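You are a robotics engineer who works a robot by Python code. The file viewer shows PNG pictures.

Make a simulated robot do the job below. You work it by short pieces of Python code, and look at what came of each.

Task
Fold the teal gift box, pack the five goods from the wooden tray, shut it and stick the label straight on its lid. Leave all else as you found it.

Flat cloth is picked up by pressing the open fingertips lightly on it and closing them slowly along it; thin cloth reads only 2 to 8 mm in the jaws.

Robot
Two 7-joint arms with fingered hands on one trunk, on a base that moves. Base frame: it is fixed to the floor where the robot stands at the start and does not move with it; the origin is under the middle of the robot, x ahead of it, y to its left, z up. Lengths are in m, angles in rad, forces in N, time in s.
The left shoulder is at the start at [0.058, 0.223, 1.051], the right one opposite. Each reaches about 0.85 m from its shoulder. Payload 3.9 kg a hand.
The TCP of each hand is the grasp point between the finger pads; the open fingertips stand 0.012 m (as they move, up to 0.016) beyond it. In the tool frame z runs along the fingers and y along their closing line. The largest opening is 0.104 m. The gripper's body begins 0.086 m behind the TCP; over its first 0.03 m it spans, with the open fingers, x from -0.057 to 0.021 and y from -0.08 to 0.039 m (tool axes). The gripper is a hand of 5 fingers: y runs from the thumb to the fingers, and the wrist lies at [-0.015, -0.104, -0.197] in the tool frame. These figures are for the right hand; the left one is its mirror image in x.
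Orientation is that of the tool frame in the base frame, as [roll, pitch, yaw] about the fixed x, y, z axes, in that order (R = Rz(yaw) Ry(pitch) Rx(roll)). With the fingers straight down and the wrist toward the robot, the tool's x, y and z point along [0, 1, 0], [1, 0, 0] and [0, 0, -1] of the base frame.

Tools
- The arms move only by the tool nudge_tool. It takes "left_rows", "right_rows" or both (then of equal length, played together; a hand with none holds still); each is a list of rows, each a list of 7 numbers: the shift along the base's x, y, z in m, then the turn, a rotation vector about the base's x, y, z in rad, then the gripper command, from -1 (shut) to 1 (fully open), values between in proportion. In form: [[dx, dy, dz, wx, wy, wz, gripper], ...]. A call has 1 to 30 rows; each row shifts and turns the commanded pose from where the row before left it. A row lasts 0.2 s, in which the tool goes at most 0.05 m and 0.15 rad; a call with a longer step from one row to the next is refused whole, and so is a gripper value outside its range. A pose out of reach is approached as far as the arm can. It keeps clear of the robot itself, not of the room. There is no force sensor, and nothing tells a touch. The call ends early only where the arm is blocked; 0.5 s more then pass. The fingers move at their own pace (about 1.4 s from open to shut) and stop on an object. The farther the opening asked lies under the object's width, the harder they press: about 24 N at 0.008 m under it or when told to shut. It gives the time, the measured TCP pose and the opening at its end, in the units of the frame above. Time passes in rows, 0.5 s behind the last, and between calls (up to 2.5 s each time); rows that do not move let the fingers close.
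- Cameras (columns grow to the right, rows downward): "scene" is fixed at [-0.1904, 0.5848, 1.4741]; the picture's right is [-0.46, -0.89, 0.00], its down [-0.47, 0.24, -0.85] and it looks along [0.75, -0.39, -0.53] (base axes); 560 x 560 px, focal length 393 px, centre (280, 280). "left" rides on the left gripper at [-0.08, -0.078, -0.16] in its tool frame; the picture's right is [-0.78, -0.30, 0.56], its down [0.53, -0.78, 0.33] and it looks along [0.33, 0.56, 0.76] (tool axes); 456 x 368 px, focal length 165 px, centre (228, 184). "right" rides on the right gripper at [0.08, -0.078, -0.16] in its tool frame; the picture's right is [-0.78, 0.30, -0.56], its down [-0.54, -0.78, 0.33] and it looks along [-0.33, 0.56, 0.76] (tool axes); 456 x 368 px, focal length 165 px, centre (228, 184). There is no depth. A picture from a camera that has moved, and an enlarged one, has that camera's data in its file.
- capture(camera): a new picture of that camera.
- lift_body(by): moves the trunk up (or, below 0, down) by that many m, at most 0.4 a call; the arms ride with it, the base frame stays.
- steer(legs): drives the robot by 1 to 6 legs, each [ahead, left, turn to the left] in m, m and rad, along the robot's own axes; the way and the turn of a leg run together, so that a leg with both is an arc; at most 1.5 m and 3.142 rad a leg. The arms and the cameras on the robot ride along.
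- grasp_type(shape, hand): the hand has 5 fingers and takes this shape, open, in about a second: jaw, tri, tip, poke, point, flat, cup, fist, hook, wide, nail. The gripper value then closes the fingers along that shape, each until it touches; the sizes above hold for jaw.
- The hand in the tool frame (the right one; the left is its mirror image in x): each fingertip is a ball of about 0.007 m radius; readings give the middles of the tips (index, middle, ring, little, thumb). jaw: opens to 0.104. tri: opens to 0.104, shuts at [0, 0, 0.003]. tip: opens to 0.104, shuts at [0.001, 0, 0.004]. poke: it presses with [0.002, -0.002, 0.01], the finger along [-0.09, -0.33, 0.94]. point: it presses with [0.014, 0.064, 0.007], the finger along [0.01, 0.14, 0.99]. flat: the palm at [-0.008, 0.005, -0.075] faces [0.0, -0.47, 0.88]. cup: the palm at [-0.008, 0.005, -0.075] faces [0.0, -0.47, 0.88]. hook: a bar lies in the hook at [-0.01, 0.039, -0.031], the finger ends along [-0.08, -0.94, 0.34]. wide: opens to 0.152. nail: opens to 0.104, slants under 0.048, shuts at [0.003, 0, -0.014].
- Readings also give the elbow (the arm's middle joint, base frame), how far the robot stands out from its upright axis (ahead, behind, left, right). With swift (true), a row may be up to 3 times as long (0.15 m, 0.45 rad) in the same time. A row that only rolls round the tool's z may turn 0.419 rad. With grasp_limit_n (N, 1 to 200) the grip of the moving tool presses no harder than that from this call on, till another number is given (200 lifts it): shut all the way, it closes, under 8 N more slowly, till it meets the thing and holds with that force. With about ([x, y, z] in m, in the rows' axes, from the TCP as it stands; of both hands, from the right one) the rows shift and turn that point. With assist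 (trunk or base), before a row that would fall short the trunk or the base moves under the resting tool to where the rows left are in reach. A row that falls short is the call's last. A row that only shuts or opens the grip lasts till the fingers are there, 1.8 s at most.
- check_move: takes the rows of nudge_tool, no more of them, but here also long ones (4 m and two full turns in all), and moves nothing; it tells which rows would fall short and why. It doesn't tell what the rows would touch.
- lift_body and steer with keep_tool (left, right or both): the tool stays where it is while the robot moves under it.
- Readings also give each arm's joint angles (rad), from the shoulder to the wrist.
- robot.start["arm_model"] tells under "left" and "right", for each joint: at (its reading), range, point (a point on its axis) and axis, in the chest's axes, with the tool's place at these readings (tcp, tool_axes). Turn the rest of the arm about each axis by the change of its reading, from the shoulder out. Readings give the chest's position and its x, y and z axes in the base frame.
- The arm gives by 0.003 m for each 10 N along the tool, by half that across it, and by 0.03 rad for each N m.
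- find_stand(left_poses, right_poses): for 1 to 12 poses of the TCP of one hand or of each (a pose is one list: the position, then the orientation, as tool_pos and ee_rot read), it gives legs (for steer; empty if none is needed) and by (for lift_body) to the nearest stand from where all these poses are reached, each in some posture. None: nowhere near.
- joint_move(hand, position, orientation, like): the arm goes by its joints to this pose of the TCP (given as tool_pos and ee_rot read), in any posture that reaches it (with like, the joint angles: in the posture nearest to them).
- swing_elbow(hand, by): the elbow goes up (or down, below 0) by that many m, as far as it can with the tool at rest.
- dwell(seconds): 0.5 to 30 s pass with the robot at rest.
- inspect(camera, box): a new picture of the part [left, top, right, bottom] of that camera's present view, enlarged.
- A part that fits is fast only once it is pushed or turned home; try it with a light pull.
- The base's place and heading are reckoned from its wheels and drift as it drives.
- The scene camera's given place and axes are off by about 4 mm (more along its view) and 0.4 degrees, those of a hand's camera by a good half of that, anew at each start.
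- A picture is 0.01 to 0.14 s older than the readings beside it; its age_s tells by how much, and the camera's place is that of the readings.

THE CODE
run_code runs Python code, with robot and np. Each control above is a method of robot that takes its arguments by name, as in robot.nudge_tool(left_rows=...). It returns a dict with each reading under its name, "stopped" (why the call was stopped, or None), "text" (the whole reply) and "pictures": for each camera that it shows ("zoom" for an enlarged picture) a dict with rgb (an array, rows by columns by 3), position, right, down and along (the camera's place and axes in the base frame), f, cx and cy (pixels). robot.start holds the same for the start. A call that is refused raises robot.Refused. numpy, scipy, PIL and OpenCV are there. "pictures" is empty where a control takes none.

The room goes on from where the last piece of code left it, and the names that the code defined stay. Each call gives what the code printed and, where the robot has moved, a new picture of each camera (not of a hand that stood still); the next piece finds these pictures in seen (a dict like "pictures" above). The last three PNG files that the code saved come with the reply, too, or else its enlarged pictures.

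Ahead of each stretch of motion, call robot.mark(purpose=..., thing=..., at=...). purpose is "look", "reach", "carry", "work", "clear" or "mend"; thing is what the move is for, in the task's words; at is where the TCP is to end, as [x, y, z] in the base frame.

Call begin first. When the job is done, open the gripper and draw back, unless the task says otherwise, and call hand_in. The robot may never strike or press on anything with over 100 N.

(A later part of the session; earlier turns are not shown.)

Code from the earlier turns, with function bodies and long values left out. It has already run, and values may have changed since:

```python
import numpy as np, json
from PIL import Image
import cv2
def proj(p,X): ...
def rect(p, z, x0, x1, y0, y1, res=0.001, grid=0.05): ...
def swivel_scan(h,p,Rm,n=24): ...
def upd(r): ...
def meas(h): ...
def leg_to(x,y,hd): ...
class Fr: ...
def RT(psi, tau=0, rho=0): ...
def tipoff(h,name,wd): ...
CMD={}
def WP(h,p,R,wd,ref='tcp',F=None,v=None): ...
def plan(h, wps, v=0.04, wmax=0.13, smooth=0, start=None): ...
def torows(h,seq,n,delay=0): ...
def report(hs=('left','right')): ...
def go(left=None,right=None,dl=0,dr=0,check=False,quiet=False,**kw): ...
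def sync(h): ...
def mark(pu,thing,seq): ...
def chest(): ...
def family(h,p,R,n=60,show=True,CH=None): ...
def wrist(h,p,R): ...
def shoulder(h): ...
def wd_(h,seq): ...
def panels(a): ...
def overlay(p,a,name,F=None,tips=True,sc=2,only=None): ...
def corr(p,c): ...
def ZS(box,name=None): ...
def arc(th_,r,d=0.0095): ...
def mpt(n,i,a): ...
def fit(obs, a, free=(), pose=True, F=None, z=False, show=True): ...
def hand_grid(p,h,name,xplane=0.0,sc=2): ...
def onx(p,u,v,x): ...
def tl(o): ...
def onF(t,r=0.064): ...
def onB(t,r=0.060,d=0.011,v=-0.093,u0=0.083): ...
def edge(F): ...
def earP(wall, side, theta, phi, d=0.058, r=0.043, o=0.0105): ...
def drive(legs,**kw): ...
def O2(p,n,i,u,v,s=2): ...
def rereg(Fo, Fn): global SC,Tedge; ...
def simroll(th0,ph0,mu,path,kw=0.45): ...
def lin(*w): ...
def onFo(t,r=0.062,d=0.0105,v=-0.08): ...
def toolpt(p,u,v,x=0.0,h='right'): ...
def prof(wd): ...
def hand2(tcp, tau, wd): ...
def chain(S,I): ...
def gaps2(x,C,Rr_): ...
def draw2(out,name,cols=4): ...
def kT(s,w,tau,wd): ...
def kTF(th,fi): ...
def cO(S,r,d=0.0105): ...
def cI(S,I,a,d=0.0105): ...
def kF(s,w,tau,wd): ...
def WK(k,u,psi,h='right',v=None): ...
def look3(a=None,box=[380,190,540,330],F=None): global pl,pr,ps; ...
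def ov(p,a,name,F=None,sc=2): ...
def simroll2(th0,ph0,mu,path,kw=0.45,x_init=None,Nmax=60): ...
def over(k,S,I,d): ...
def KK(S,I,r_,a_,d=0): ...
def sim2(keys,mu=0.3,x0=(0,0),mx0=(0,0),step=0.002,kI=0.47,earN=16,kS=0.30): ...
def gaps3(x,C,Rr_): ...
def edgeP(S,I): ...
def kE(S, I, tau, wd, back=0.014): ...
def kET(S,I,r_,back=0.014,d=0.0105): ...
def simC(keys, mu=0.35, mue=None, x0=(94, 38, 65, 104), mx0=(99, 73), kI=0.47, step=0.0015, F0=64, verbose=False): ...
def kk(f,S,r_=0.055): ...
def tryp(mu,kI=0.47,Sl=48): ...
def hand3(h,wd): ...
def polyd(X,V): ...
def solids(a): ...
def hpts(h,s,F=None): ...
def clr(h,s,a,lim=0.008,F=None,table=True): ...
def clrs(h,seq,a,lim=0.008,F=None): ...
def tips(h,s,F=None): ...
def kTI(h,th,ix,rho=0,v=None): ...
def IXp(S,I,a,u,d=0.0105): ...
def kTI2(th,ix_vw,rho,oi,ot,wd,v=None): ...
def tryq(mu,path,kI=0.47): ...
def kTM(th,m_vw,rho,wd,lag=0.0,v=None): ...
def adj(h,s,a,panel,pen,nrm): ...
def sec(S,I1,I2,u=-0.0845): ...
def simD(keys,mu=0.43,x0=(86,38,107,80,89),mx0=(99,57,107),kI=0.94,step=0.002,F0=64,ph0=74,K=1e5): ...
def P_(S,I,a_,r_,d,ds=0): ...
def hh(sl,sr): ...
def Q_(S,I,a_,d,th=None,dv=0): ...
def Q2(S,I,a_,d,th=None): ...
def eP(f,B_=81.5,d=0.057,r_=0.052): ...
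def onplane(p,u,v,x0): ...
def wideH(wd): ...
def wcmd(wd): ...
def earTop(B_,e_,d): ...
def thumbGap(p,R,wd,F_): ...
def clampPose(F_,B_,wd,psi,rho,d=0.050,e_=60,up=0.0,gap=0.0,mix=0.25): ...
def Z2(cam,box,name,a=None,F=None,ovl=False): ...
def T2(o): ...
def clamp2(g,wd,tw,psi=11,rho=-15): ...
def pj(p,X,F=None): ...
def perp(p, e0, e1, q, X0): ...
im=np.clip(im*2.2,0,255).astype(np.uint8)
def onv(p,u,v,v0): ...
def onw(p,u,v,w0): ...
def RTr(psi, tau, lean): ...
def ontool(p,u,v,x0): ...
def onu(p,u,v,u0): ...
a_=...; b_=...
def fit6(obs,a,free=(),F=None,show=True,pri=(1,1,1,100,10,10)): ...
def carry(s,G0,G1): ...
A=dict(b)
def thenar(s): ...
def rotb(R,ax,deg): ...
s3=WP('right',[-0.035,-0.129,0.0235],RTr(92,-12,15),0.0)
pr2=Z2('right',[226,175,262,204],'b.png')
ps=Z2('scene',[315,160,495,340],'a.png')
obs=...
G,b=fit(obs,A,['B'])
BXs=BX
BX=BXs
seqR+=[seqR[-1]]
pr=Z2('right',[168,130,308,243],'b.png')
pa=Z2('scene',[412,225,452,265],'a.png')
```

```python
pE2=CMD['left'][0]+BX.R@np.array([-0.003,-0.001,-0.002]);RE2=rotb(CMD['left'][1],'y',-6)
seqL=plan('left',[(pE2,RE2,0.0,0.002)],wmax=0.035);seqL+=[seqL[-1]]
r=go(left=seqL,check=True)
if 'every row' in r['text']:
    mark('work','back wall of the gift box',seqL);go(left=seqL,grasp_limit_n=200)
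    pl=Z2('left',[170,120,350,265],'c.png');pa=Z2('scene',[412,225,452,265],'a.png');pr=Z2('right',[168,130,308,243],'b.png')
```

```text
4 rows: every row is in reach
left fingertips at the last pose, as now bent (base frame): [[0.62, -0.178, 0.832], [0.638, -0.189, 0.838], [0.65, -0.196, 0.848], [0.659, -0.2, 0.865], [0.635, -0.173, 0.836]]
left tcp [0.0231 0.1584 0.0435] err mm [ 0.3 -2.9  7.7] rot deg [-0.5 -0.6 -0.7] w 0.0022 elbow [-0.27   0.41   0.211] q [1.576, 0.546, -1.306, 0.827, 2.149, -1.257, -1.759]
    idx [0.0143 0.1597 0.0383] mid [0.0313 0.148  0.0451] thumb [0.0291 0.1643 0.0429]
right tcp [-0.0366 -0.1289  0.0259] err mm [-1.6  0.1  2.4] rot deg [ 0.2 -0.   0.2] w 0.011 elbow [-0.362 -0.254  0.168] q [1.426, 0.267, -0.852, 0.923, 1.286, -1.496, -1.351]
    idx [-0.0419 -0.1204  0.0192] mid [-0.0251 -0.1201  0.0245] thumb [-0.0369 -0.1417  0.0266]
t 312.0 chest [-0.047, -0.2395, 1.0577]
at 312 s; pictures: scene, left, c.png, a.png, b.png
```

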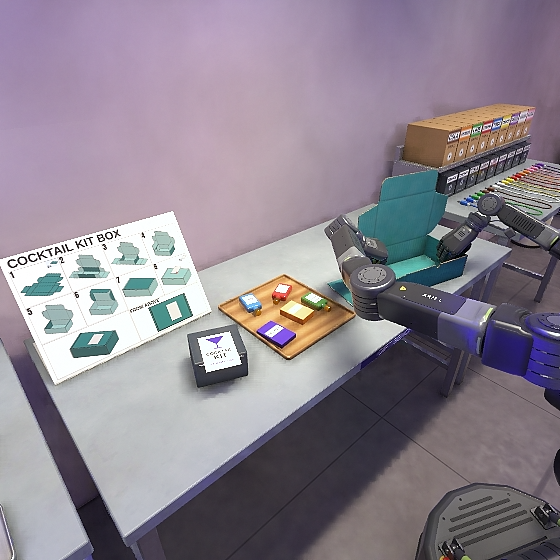

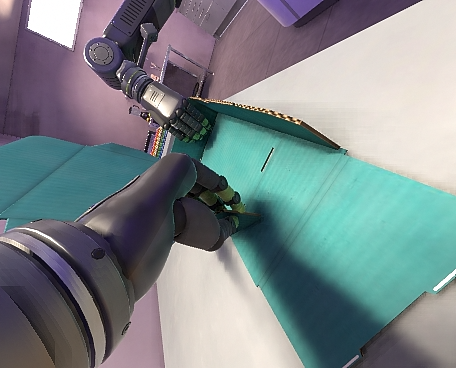

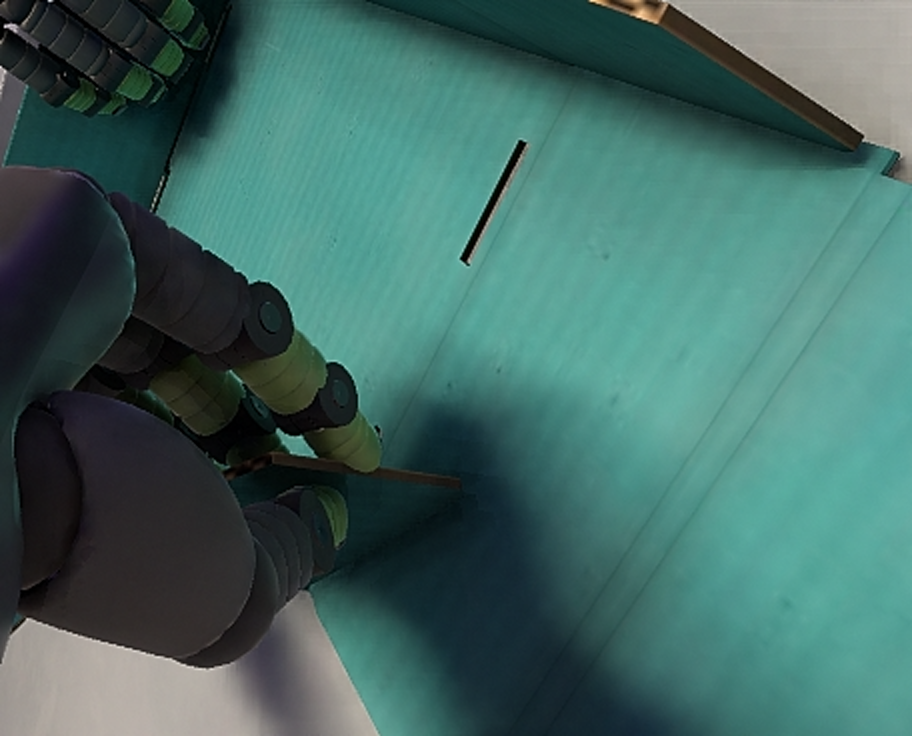

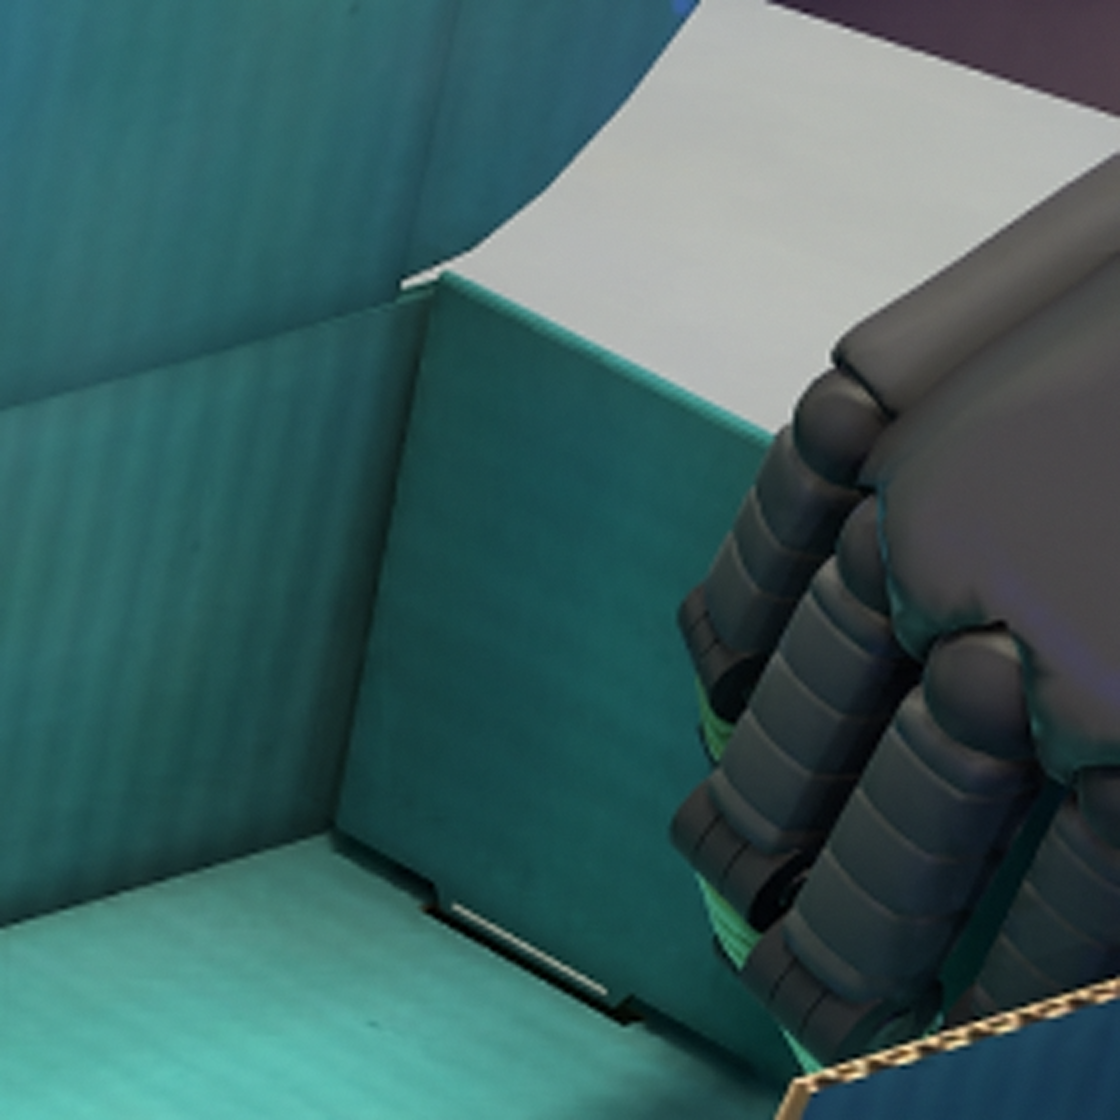

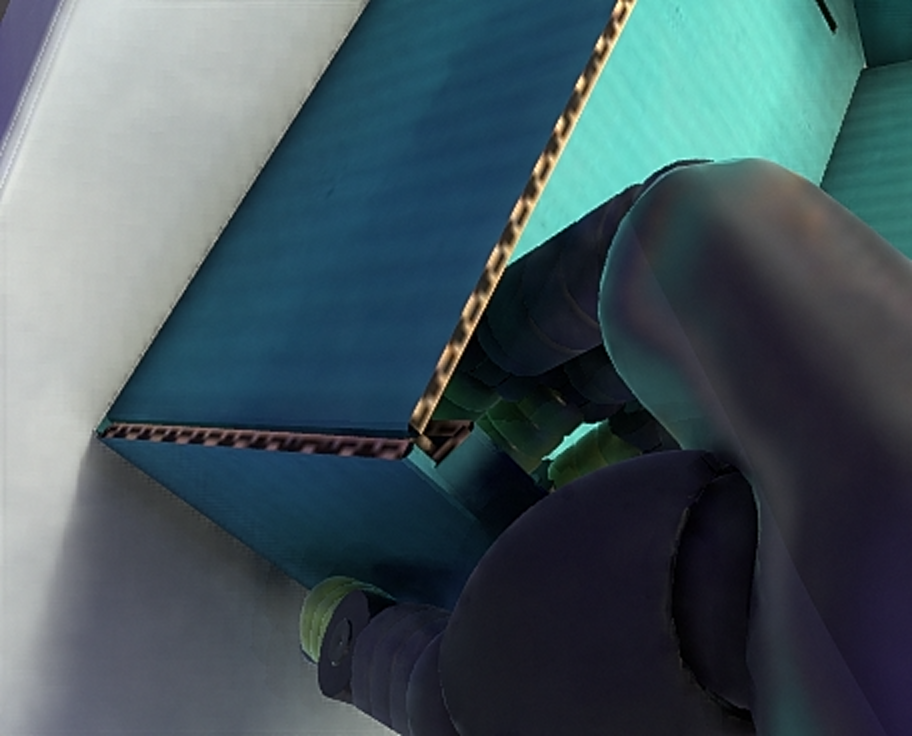

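```python
A=dict(A,B=90,F=89.5)
seqR=plan('right',[WP('right',[-0.0345,-0.129,0.023],RTr(92,1,19),0.0,v=0.003),WP('right',[-0.0345,-0.129,0.010],RTr(92,1,19),0.0,v=0.004)],wmax=0.07);seqR+=[seqR[-1]]
r=go(right=seqR,check=True)
if 'every row' in r['text']:
    mark('work','right side wall of the gift box',seqR);go(right=seqR,grasp_limit_n=7)
    pl=Z2('left',[175,95,235,143],'c.png');pa=Z2('scene',[412,225,452,265],'a.png');pr=Z2('right',[168,130,308,243],'b.png')
```

```text
8 rows: every row is in reach
right fingertips at the last pose, as now bent (base frame): [[0.564, -0.458, 0.805], [0.58, -0.459, 0.811], [0.594, -0.456, 0.819], [0.606, -0.458, 0.835], [0.57, -0.48, 0.808]]
left tcp [0.0213 0.1576 0.0424] err mm [-1.5 -3.7  6.6] rot deg [-0.5 -0.6 -0.8] w 0.0019 elbow [-0.271  0.409  0.209] q [1.574, 0.543, -1.306, 0.822, 2.149, -1.257, -1.761]
    idx [0.0125 0.1589 0.0372] mid [0.0295 0.1471 0.044 ] thumb [0.0274 0.1635 0.0418]
right tcp [-0.0361 -0.1299  0.0166] err mm [-1.6 -0.9  6.6] rot deg [ 0.  -0.2 -0.2] w 0.0094 elbow [-0.378 -0.266  0.143] q [1.339, 0.311, -0.726, 0.911, 1.422, -1.442, -1.522]
    idx [-0.0416 -0.1205  0.0115] mid [-0.0252 -0.1204  0.0179] thumb [-0.0352 -0.1404  0.0146]
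t 313.8 chest [-0.0479, -0.2378, 1.0582]
at 314 s; pictures: scene, right, c.png, a.png, b.png
```

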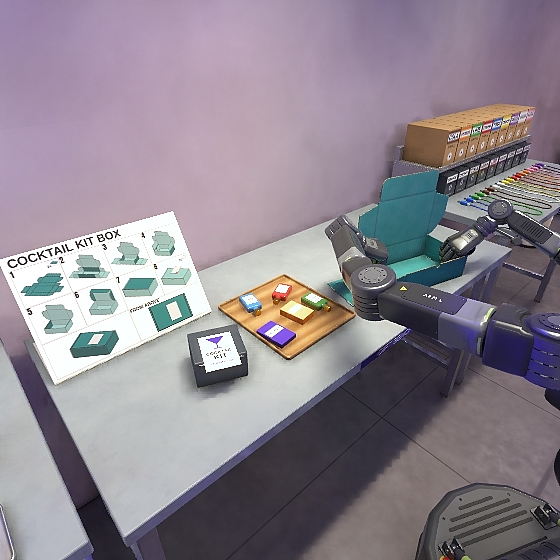

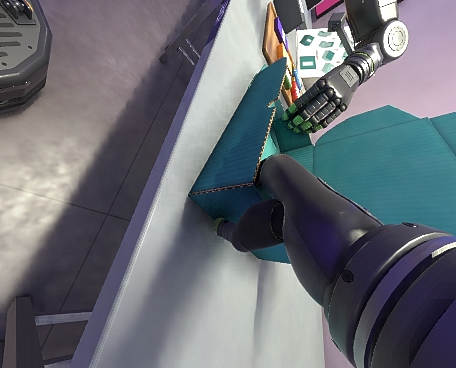

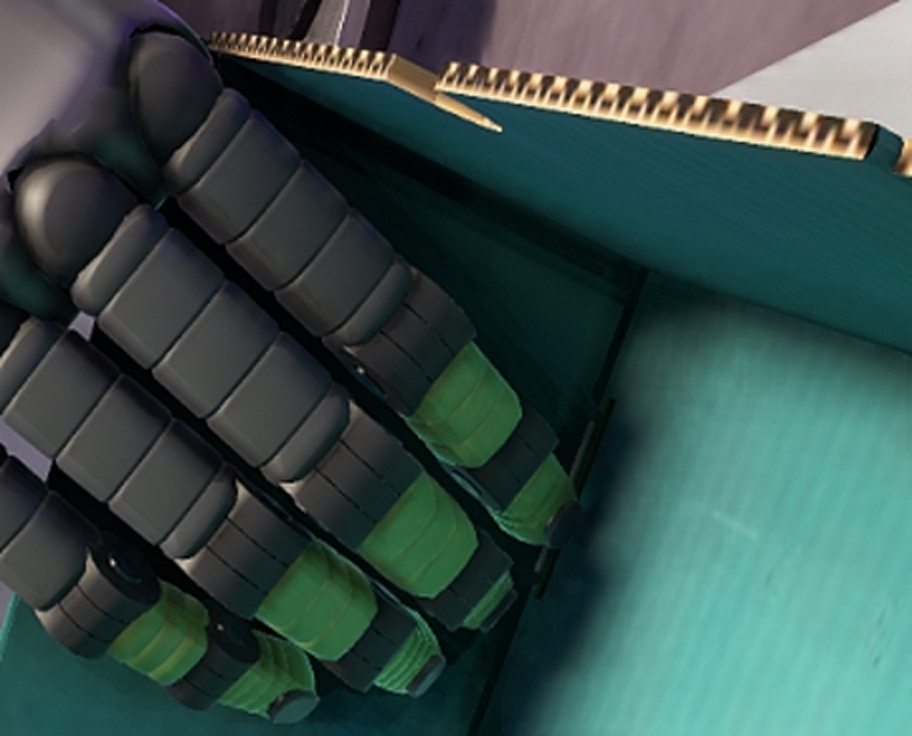

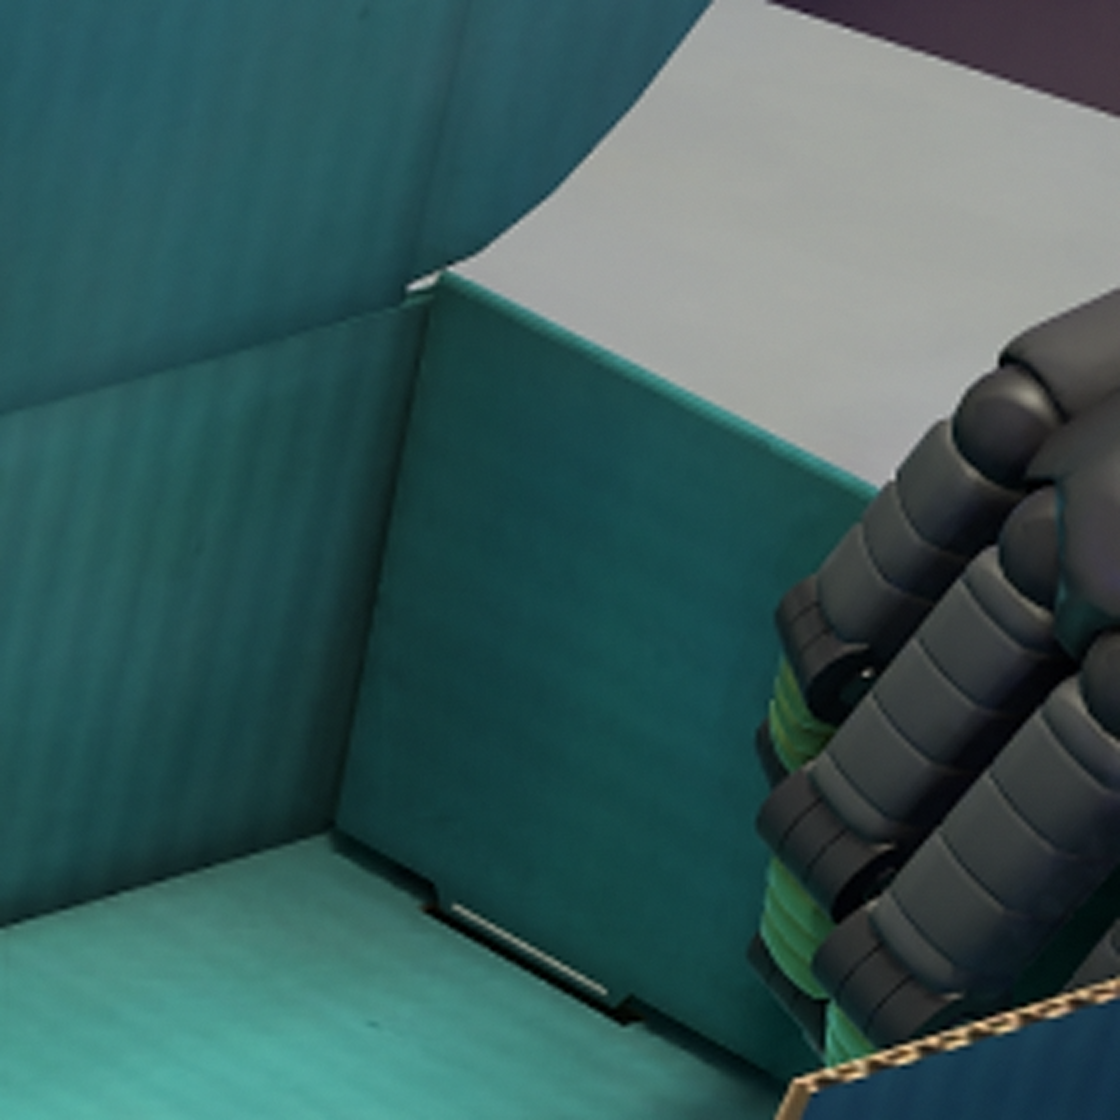

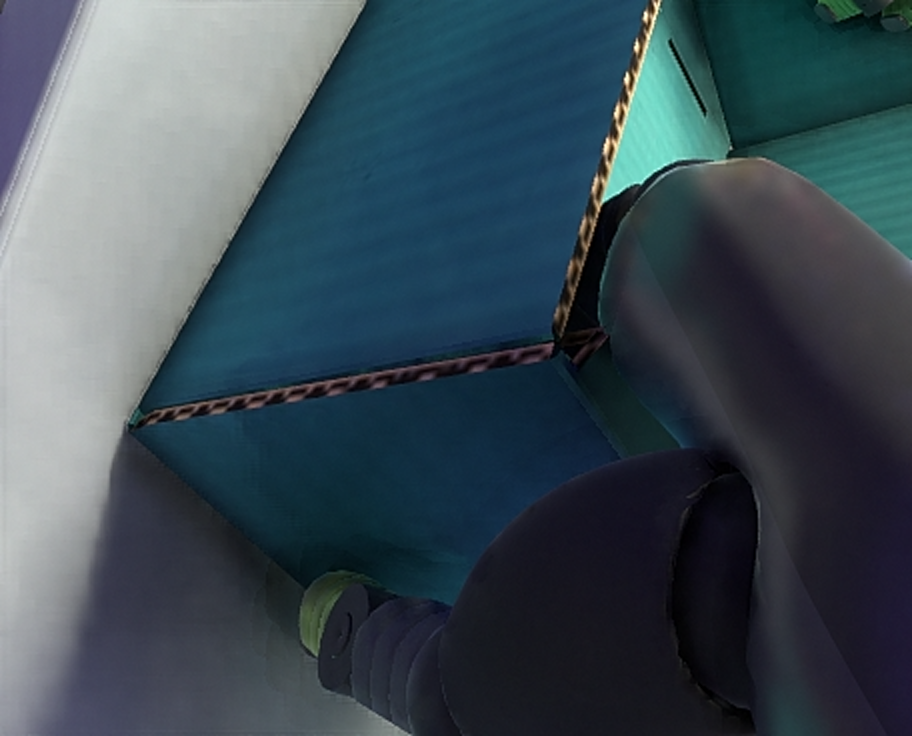

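```python
pa=Z2('scene',[423,252,437,266],'a.png')
pl=robot.capture(camera='left')['pictures']['left']
BX=G
print(pj(pl,[[0.044,-0.123,0.003],[-0.044,-0.123,0.003],[0.044,0.29,0.003],[-0.044,0.29,0.003]]) if False else proj(pl,BX.w(np.array([[0.044,-0.123,0.003],[-0.044,-0.123,0.003],[0.044,0.29,0.003],[-0.044,0.29,0.003],[-0.044,0.123,0.003]]))))
print(BX.b(pl['position']),BX.b(pa['position']),pa['f'],pa['rgb'].shape)
pl1=Z2('left',[188,147,216,169],'b.png')
pl2=Z2('left',[325,335,375,368],'c.png')
```

```text
[[200.94315504 158.92387935]
 [212.66906041 127.44616824]
 [340.42124252 358.26473503]
 [442.0566664  267.03543015]
 [265.66714371 159.69709696]]
[-0.06446376  0.2994945   0.14859989] [-0.78978244  0.90565227  0.66971795] 6281.7 (560, 560, 3)
at 314 s; pictures: a.png, b.png, c.png
```

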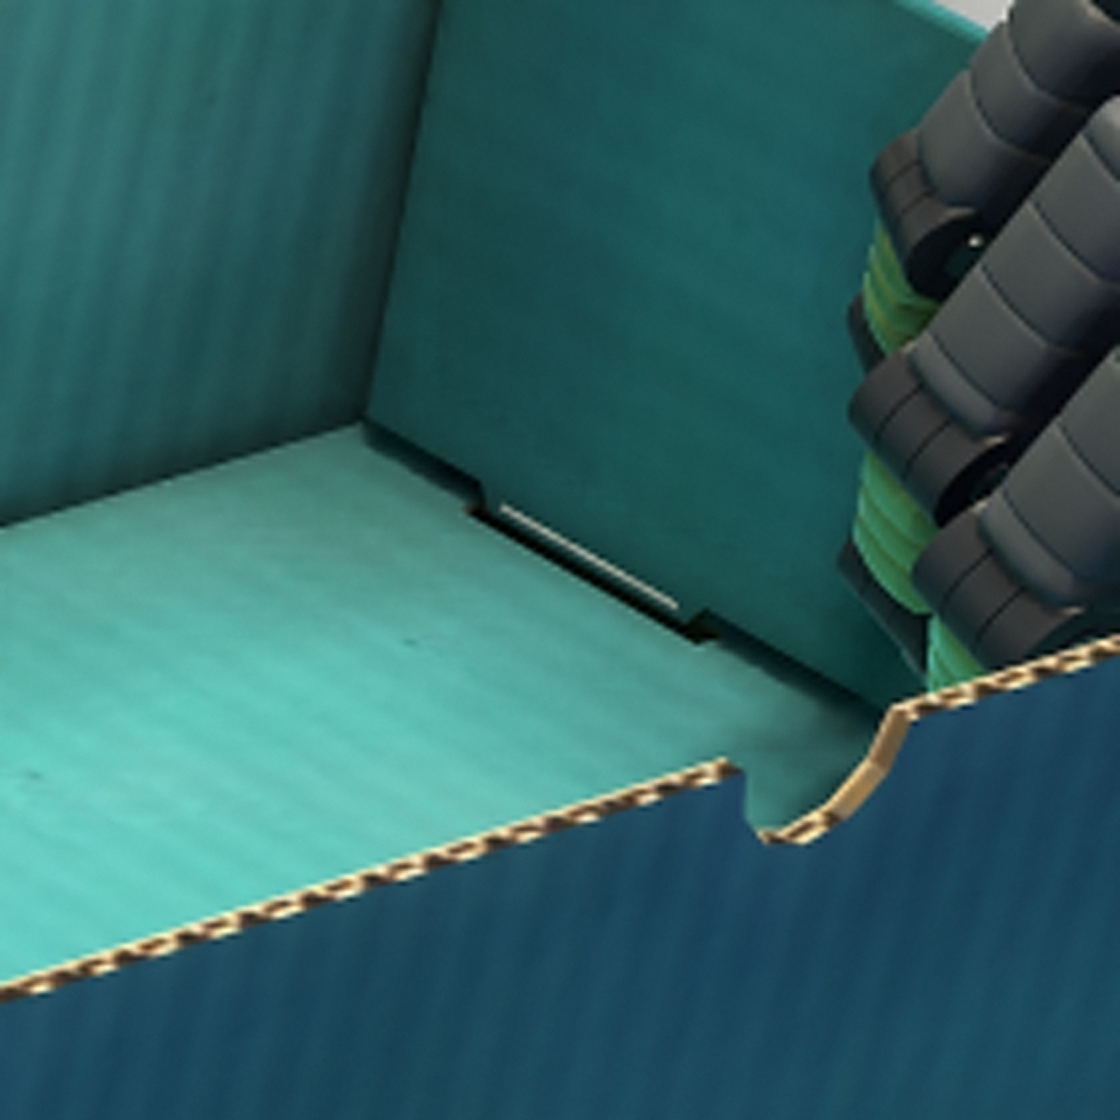

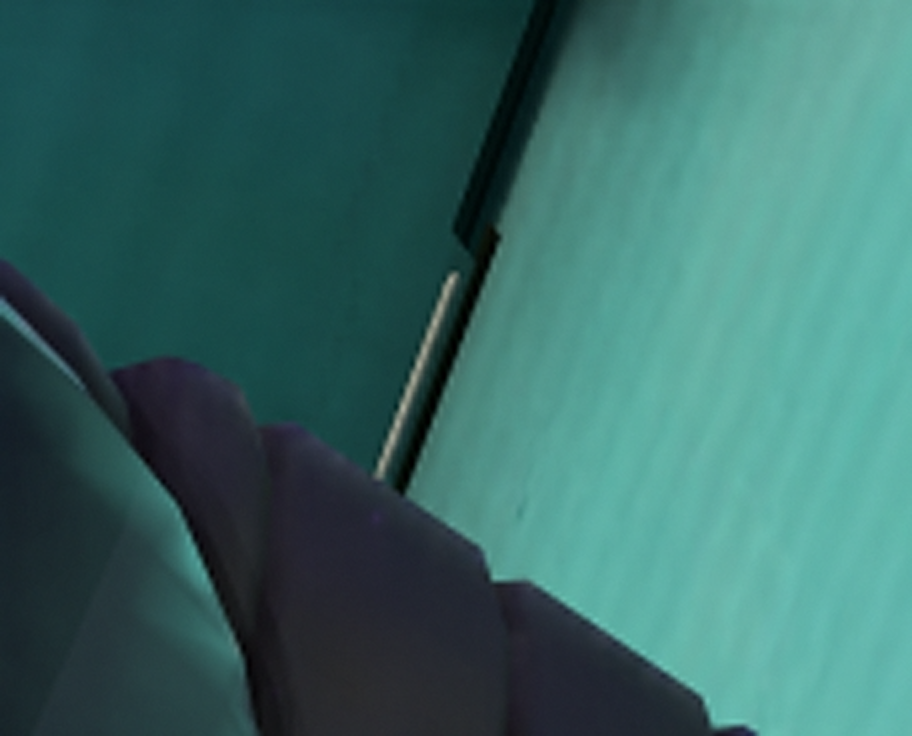

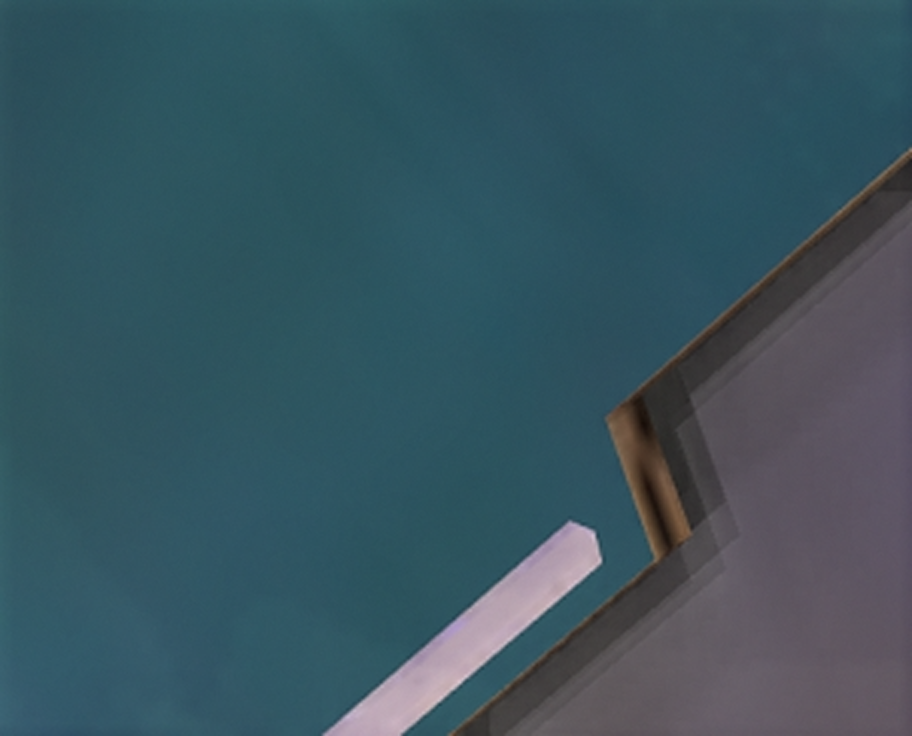

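```python
from scipy.ndimage import map_coordinates
import matplotlib
def prof(p,us,vs,w=0.003):
    out=[]
    for v in vs:
        X=BX.w(np.array([[u,v,w] for u in us]));uv=proj(p,X)
        out.append([map_coordinates(p['rgb'][...,c].astype(float),[uv[:,1]-0.5,uv[:,0]-0.5],order=1).mean() for c in range(3)])
    return np.array(out)
def rect(p,u0,u1,v0,v1,w=0.003,s=16000):
    U,V=np.meshgrid(np.arange(u0,u1,1/s),np.arange(v0,v1,1/s))
    X=BX.w(np.stack([U.ravel(),V.ravel(),np.full(U.size,w)],1));uv=proj(p,X).reshape(*U.shape,2).astype(np.float32)-0.5
    im=cv2.remap(p['rgb'],uv[...,0],uv[...,1],cv2.INTER_CUBIC)
    return np.clip(255*(im/255.)**0.55,0,255).astype(np.uint8)
a_=rect(pa,0.005,0.075,-0.145,-0.113);b_=rect(pl1,0.005,0.075,-0.145,-0.113)
im=np.vstack([a_,b_])
for k in range(2):
    for v in np.arange(-0.145,-0.113,0.001):
        y=int((v+0.145)*16000)+k*a_.shape[0];cv2.line(im,(0,y),(12 if round(v*1000)%5 else 30,y),(255,0,0),1)
        if round(v*1000)%5==0: cv2.putText(im,'%d'%round(v*1000),(32,y+5),0,0.5,(255,255,0),1)
Image.fromarray(im).save('a.png')
```

```text
Traceback (most recent call last):
  File "code232", line 3, in <module>
    import matplotlib
ModuleNotFoundError: No module named 'matplotlib'
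at 314 s; pictures: none, as the robot has not moved
```

```python
def rect(p,u0,u1,v0,v1,w=0.003,s=16000,gam=0.55):
    U,V=np.meshgrid(np.arange(u0,u1,1/s),np.arange(v0,v1,1/s))
    X=BX.w(np.stack([U.ravel(),V.ravel(),np.full(U.size,w)],1));uv=proj(p,X).reshape(*U.shape,2).astype(np.float32)-0.5
    im=cv2.remap(p['rgb'],np.ascontiguousarray(uv[...,0]),np.ascontiguousarray(uv[...,1]),cv2.INTER_CUBIC)
    return np.clip(255*(im/255.)**gam,0,255).astype(np.uint8)
a_=rect(pa,0.005,0.075,-0.145,-0.113);b_=rect(pl1,0.005,0.075,-0.145,-0.113)
im=np.vstack([a_,b_])
for k in range(2):
    for v in np.arange(-0.145,-0.113,0.001):
        y=int((v+0.145)*16000)+k*a_.shape[0];cv2.line(im,(0,y),(12 if round(v*1000)%5 else 30,y),(255,0,0),1)
        if round(v*1000)%5==0: cv2.putText(im,'%d'%round(v*1000),(32,y+5),0,0.5,(255,255,0),1)
Image.fromarray(im).save('a.png')
```

```text
at 314 s; pictures: a.png
```

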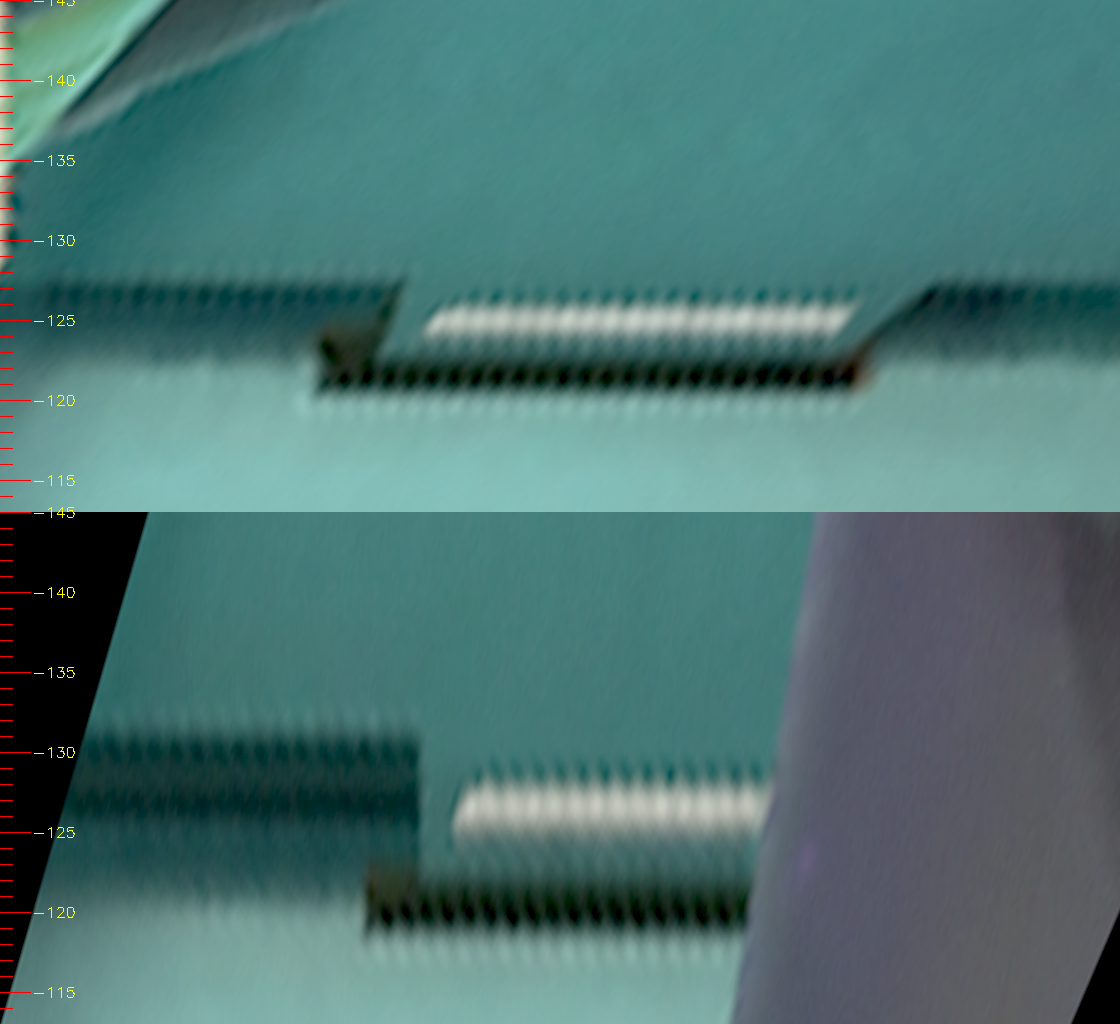

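```python
BX=BXs
seqR=plan('right',[WP('right',[-0.0345,-0.129,0.011],RTr(92,7,20),0.0,v=0.003),WP('right',[-0.0345,-0.1285,0.003],RTr(92,7,20),0.0,v=0.004)],wmax=0.05);seqR+=[seqR[-1]]
r=go(right=seqR,check=True)
if 'every row' in r['text']:
    mark('work','right side wall of the gift box',seqR);go(right=seqR)
    pl=Z2('left',[175,95,235,143],'c.png');pa=Z2('scene',[412,225,452,265],'a.png');pr=Z2('right',[168,130,308,243],'b.png')
```

```text
6 rows: every row is in reach
right fingertips at the last pose, as now bent (base frame): [[0.564, -0.457, 0.799], [0.58, -0.458, 0.805], [0.594, -0.457, 0.813], [0.605, -0.46, 0.83], [0.571, -0.478, 0.8]]
left tcp [0.0211 0.1576 0.0421] err mm [-1.7 -3.7  6.3] rot deg [-0.5 -0.6 -0.8] w 0.0019 elbow [-0.271  0.409  0.209] q [1.573, 0.541, -1.306, 0.819, 2.149, -1.257, -1.765]
    idx [0.0123 0.1589 0.0369] mid [0.0293 0.1471 0.0437] thumb [0.0272 0.1635 0.0415]
right tcp [-0.0358 -0.1275  0.0146] err mm [-1.3  1.  11.6] rot deg [-0.  -0.4 -0.1] w 0.0095 elbow [-0.383 -0.267  0.14 ] q [1.319, 0.305, -0.672, 0.855, 1.492, -1.447, -1.618]
    idx [-0.0418 -0.119   0.012 ] mid [-0.0244 -0.1193  0.0162] thumb [-0.0343 -0.1398  0.0112]
t 315.2 chest [-0.0499, -0.2376, 1.0578]
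at 315 s; pictures: scene, right, c.png, a.png, b.png
```

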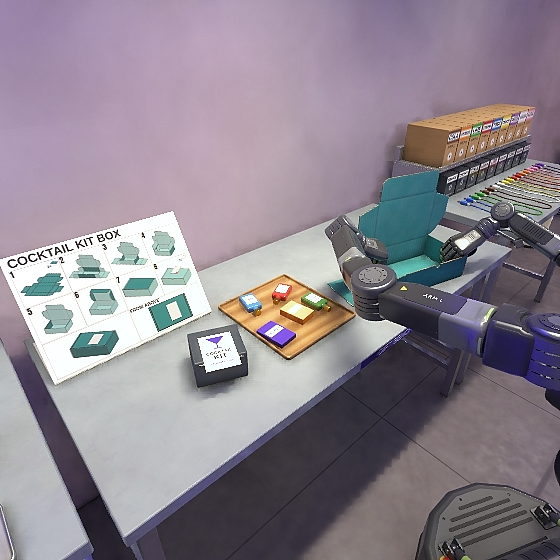

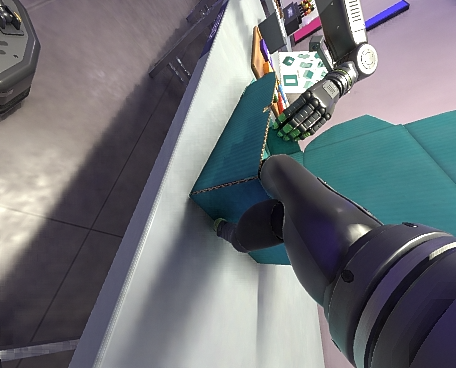

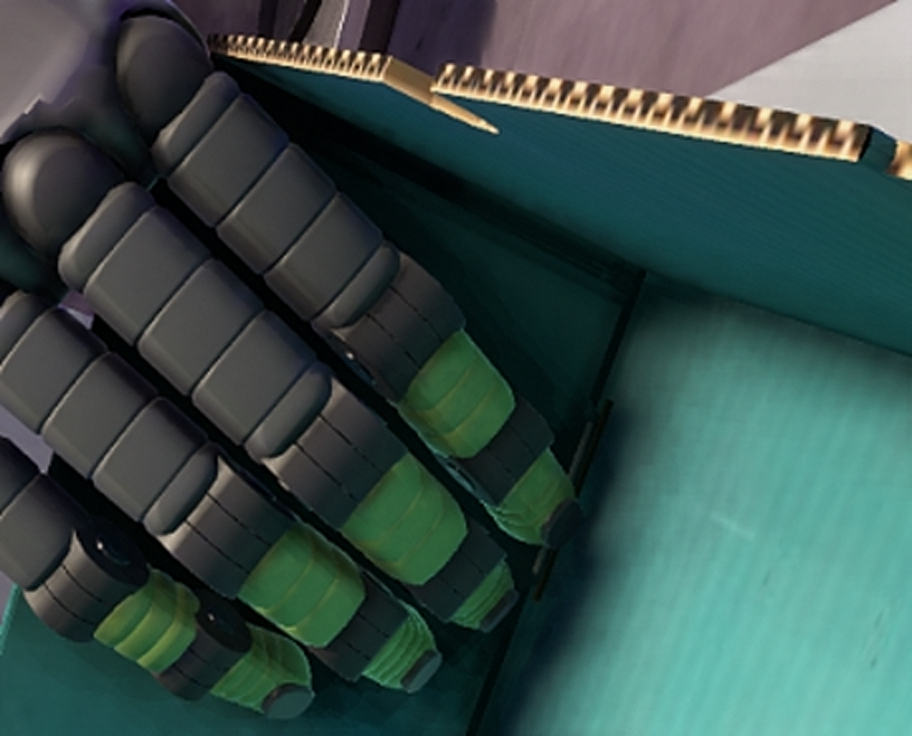

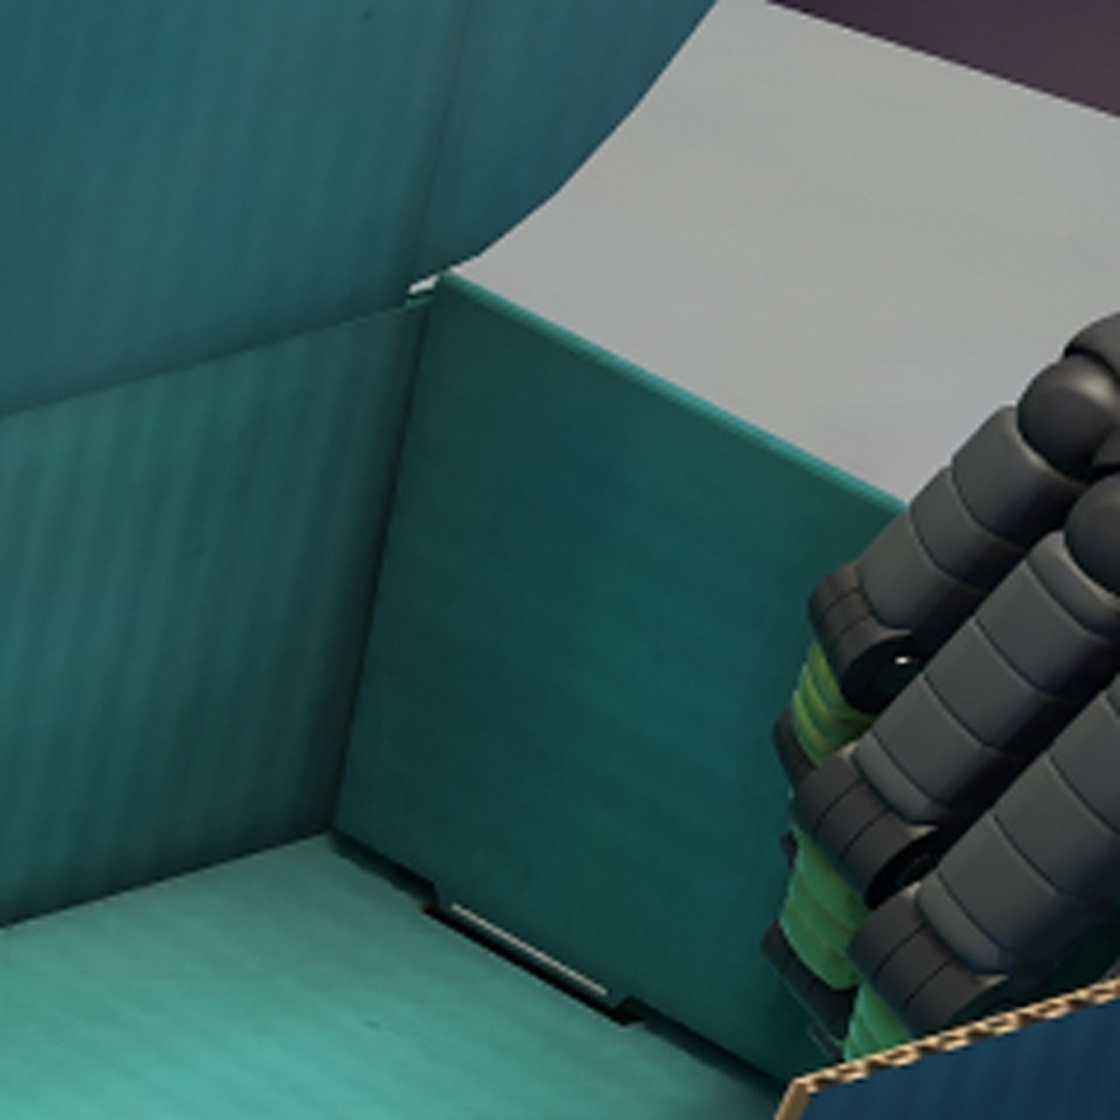

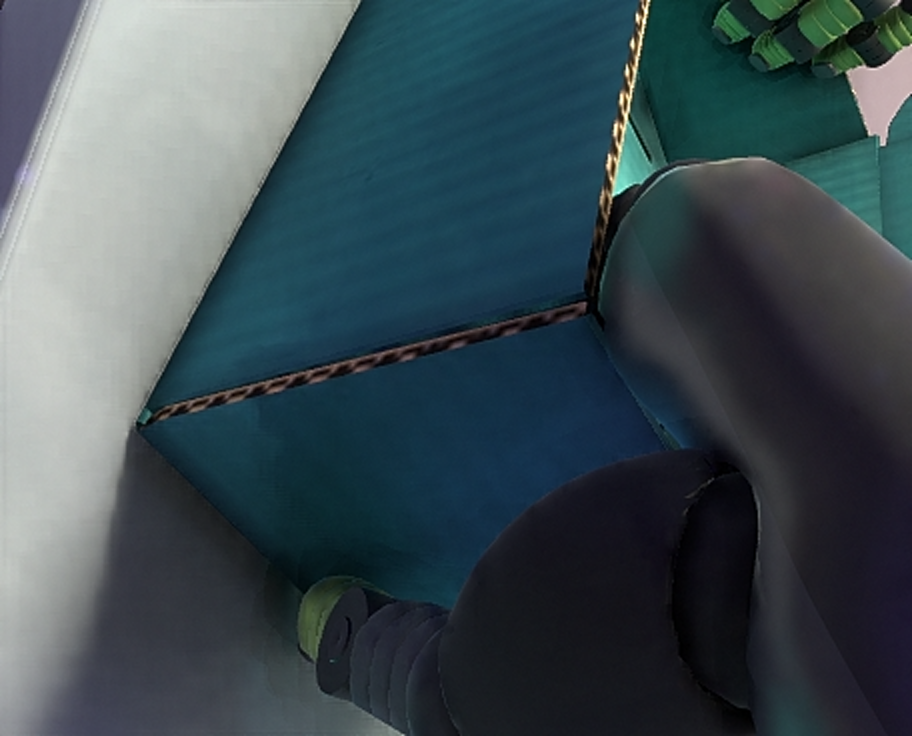

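```python
seqR=plan('right',[WP('right',[-0.0345,-0.129,0.012],RTr(92,3,20),0.0,v=0.004)],wmax=0.05);seqR+=[seqR[-1]]
mark('work','right side wall of the gift box',seqR);go(right=seqR,grasp_limit_n=18,quiet=True)
pm,Rm=meas('left')
seqL=plan('left',[(CMD['left'][0]+BX.R@np.array([0,-0.001,0.004]),CMD['left'][1],0.0,0.004),(CMD['left'][0]+BX.R@np.array([0,-0.002,0.007]),CMD['left'][1],0.03,0.004)])
mark('clear','rear left ear of the gift box',seqL);go(left=seqL)
pa=Z2('scene',[412,225,452,265],'a.png');pr=Z2('right',[168,130,308,243],'b.png')
```

```text
left tcp [0.0227 0.1585 0.0432] err mm [-0.1 -0.8  0.4] rot deg [-0.2  0.2 -0.2] w 0.028 elbow [-0.27   0.409  0.212] q [1.576, 0.546, -1.307, 0.834, 2.14, -1.255, -1.737]
    idx [0.0093 0.1406 0.0395] mid [0.0258 0.1348 0.0462] thumb [0.0338 0.1793 0.0373]
right tcp [-0.0346 -0.1289  0.0161] err mm [-0.1  0.1  4.1] rot deg [0.1 0.1 0.1] w 0.0068 elbow [-0.381 -0.271  0.14 ] q [1.325, 0.316, -0.698, 0.913, 1.447, -1.445, -1.555]
    idx [-0.04   -0.1201  0.0106] mid [-0.0245 -0.1191  0.0163] thumb [-0.0342 -0.1391  0.0141]
t 317.6 chest [-0.0466, -0.2388, 1.0577]
at 318 s; pictures: scene, right, left, a.png, b.png
```

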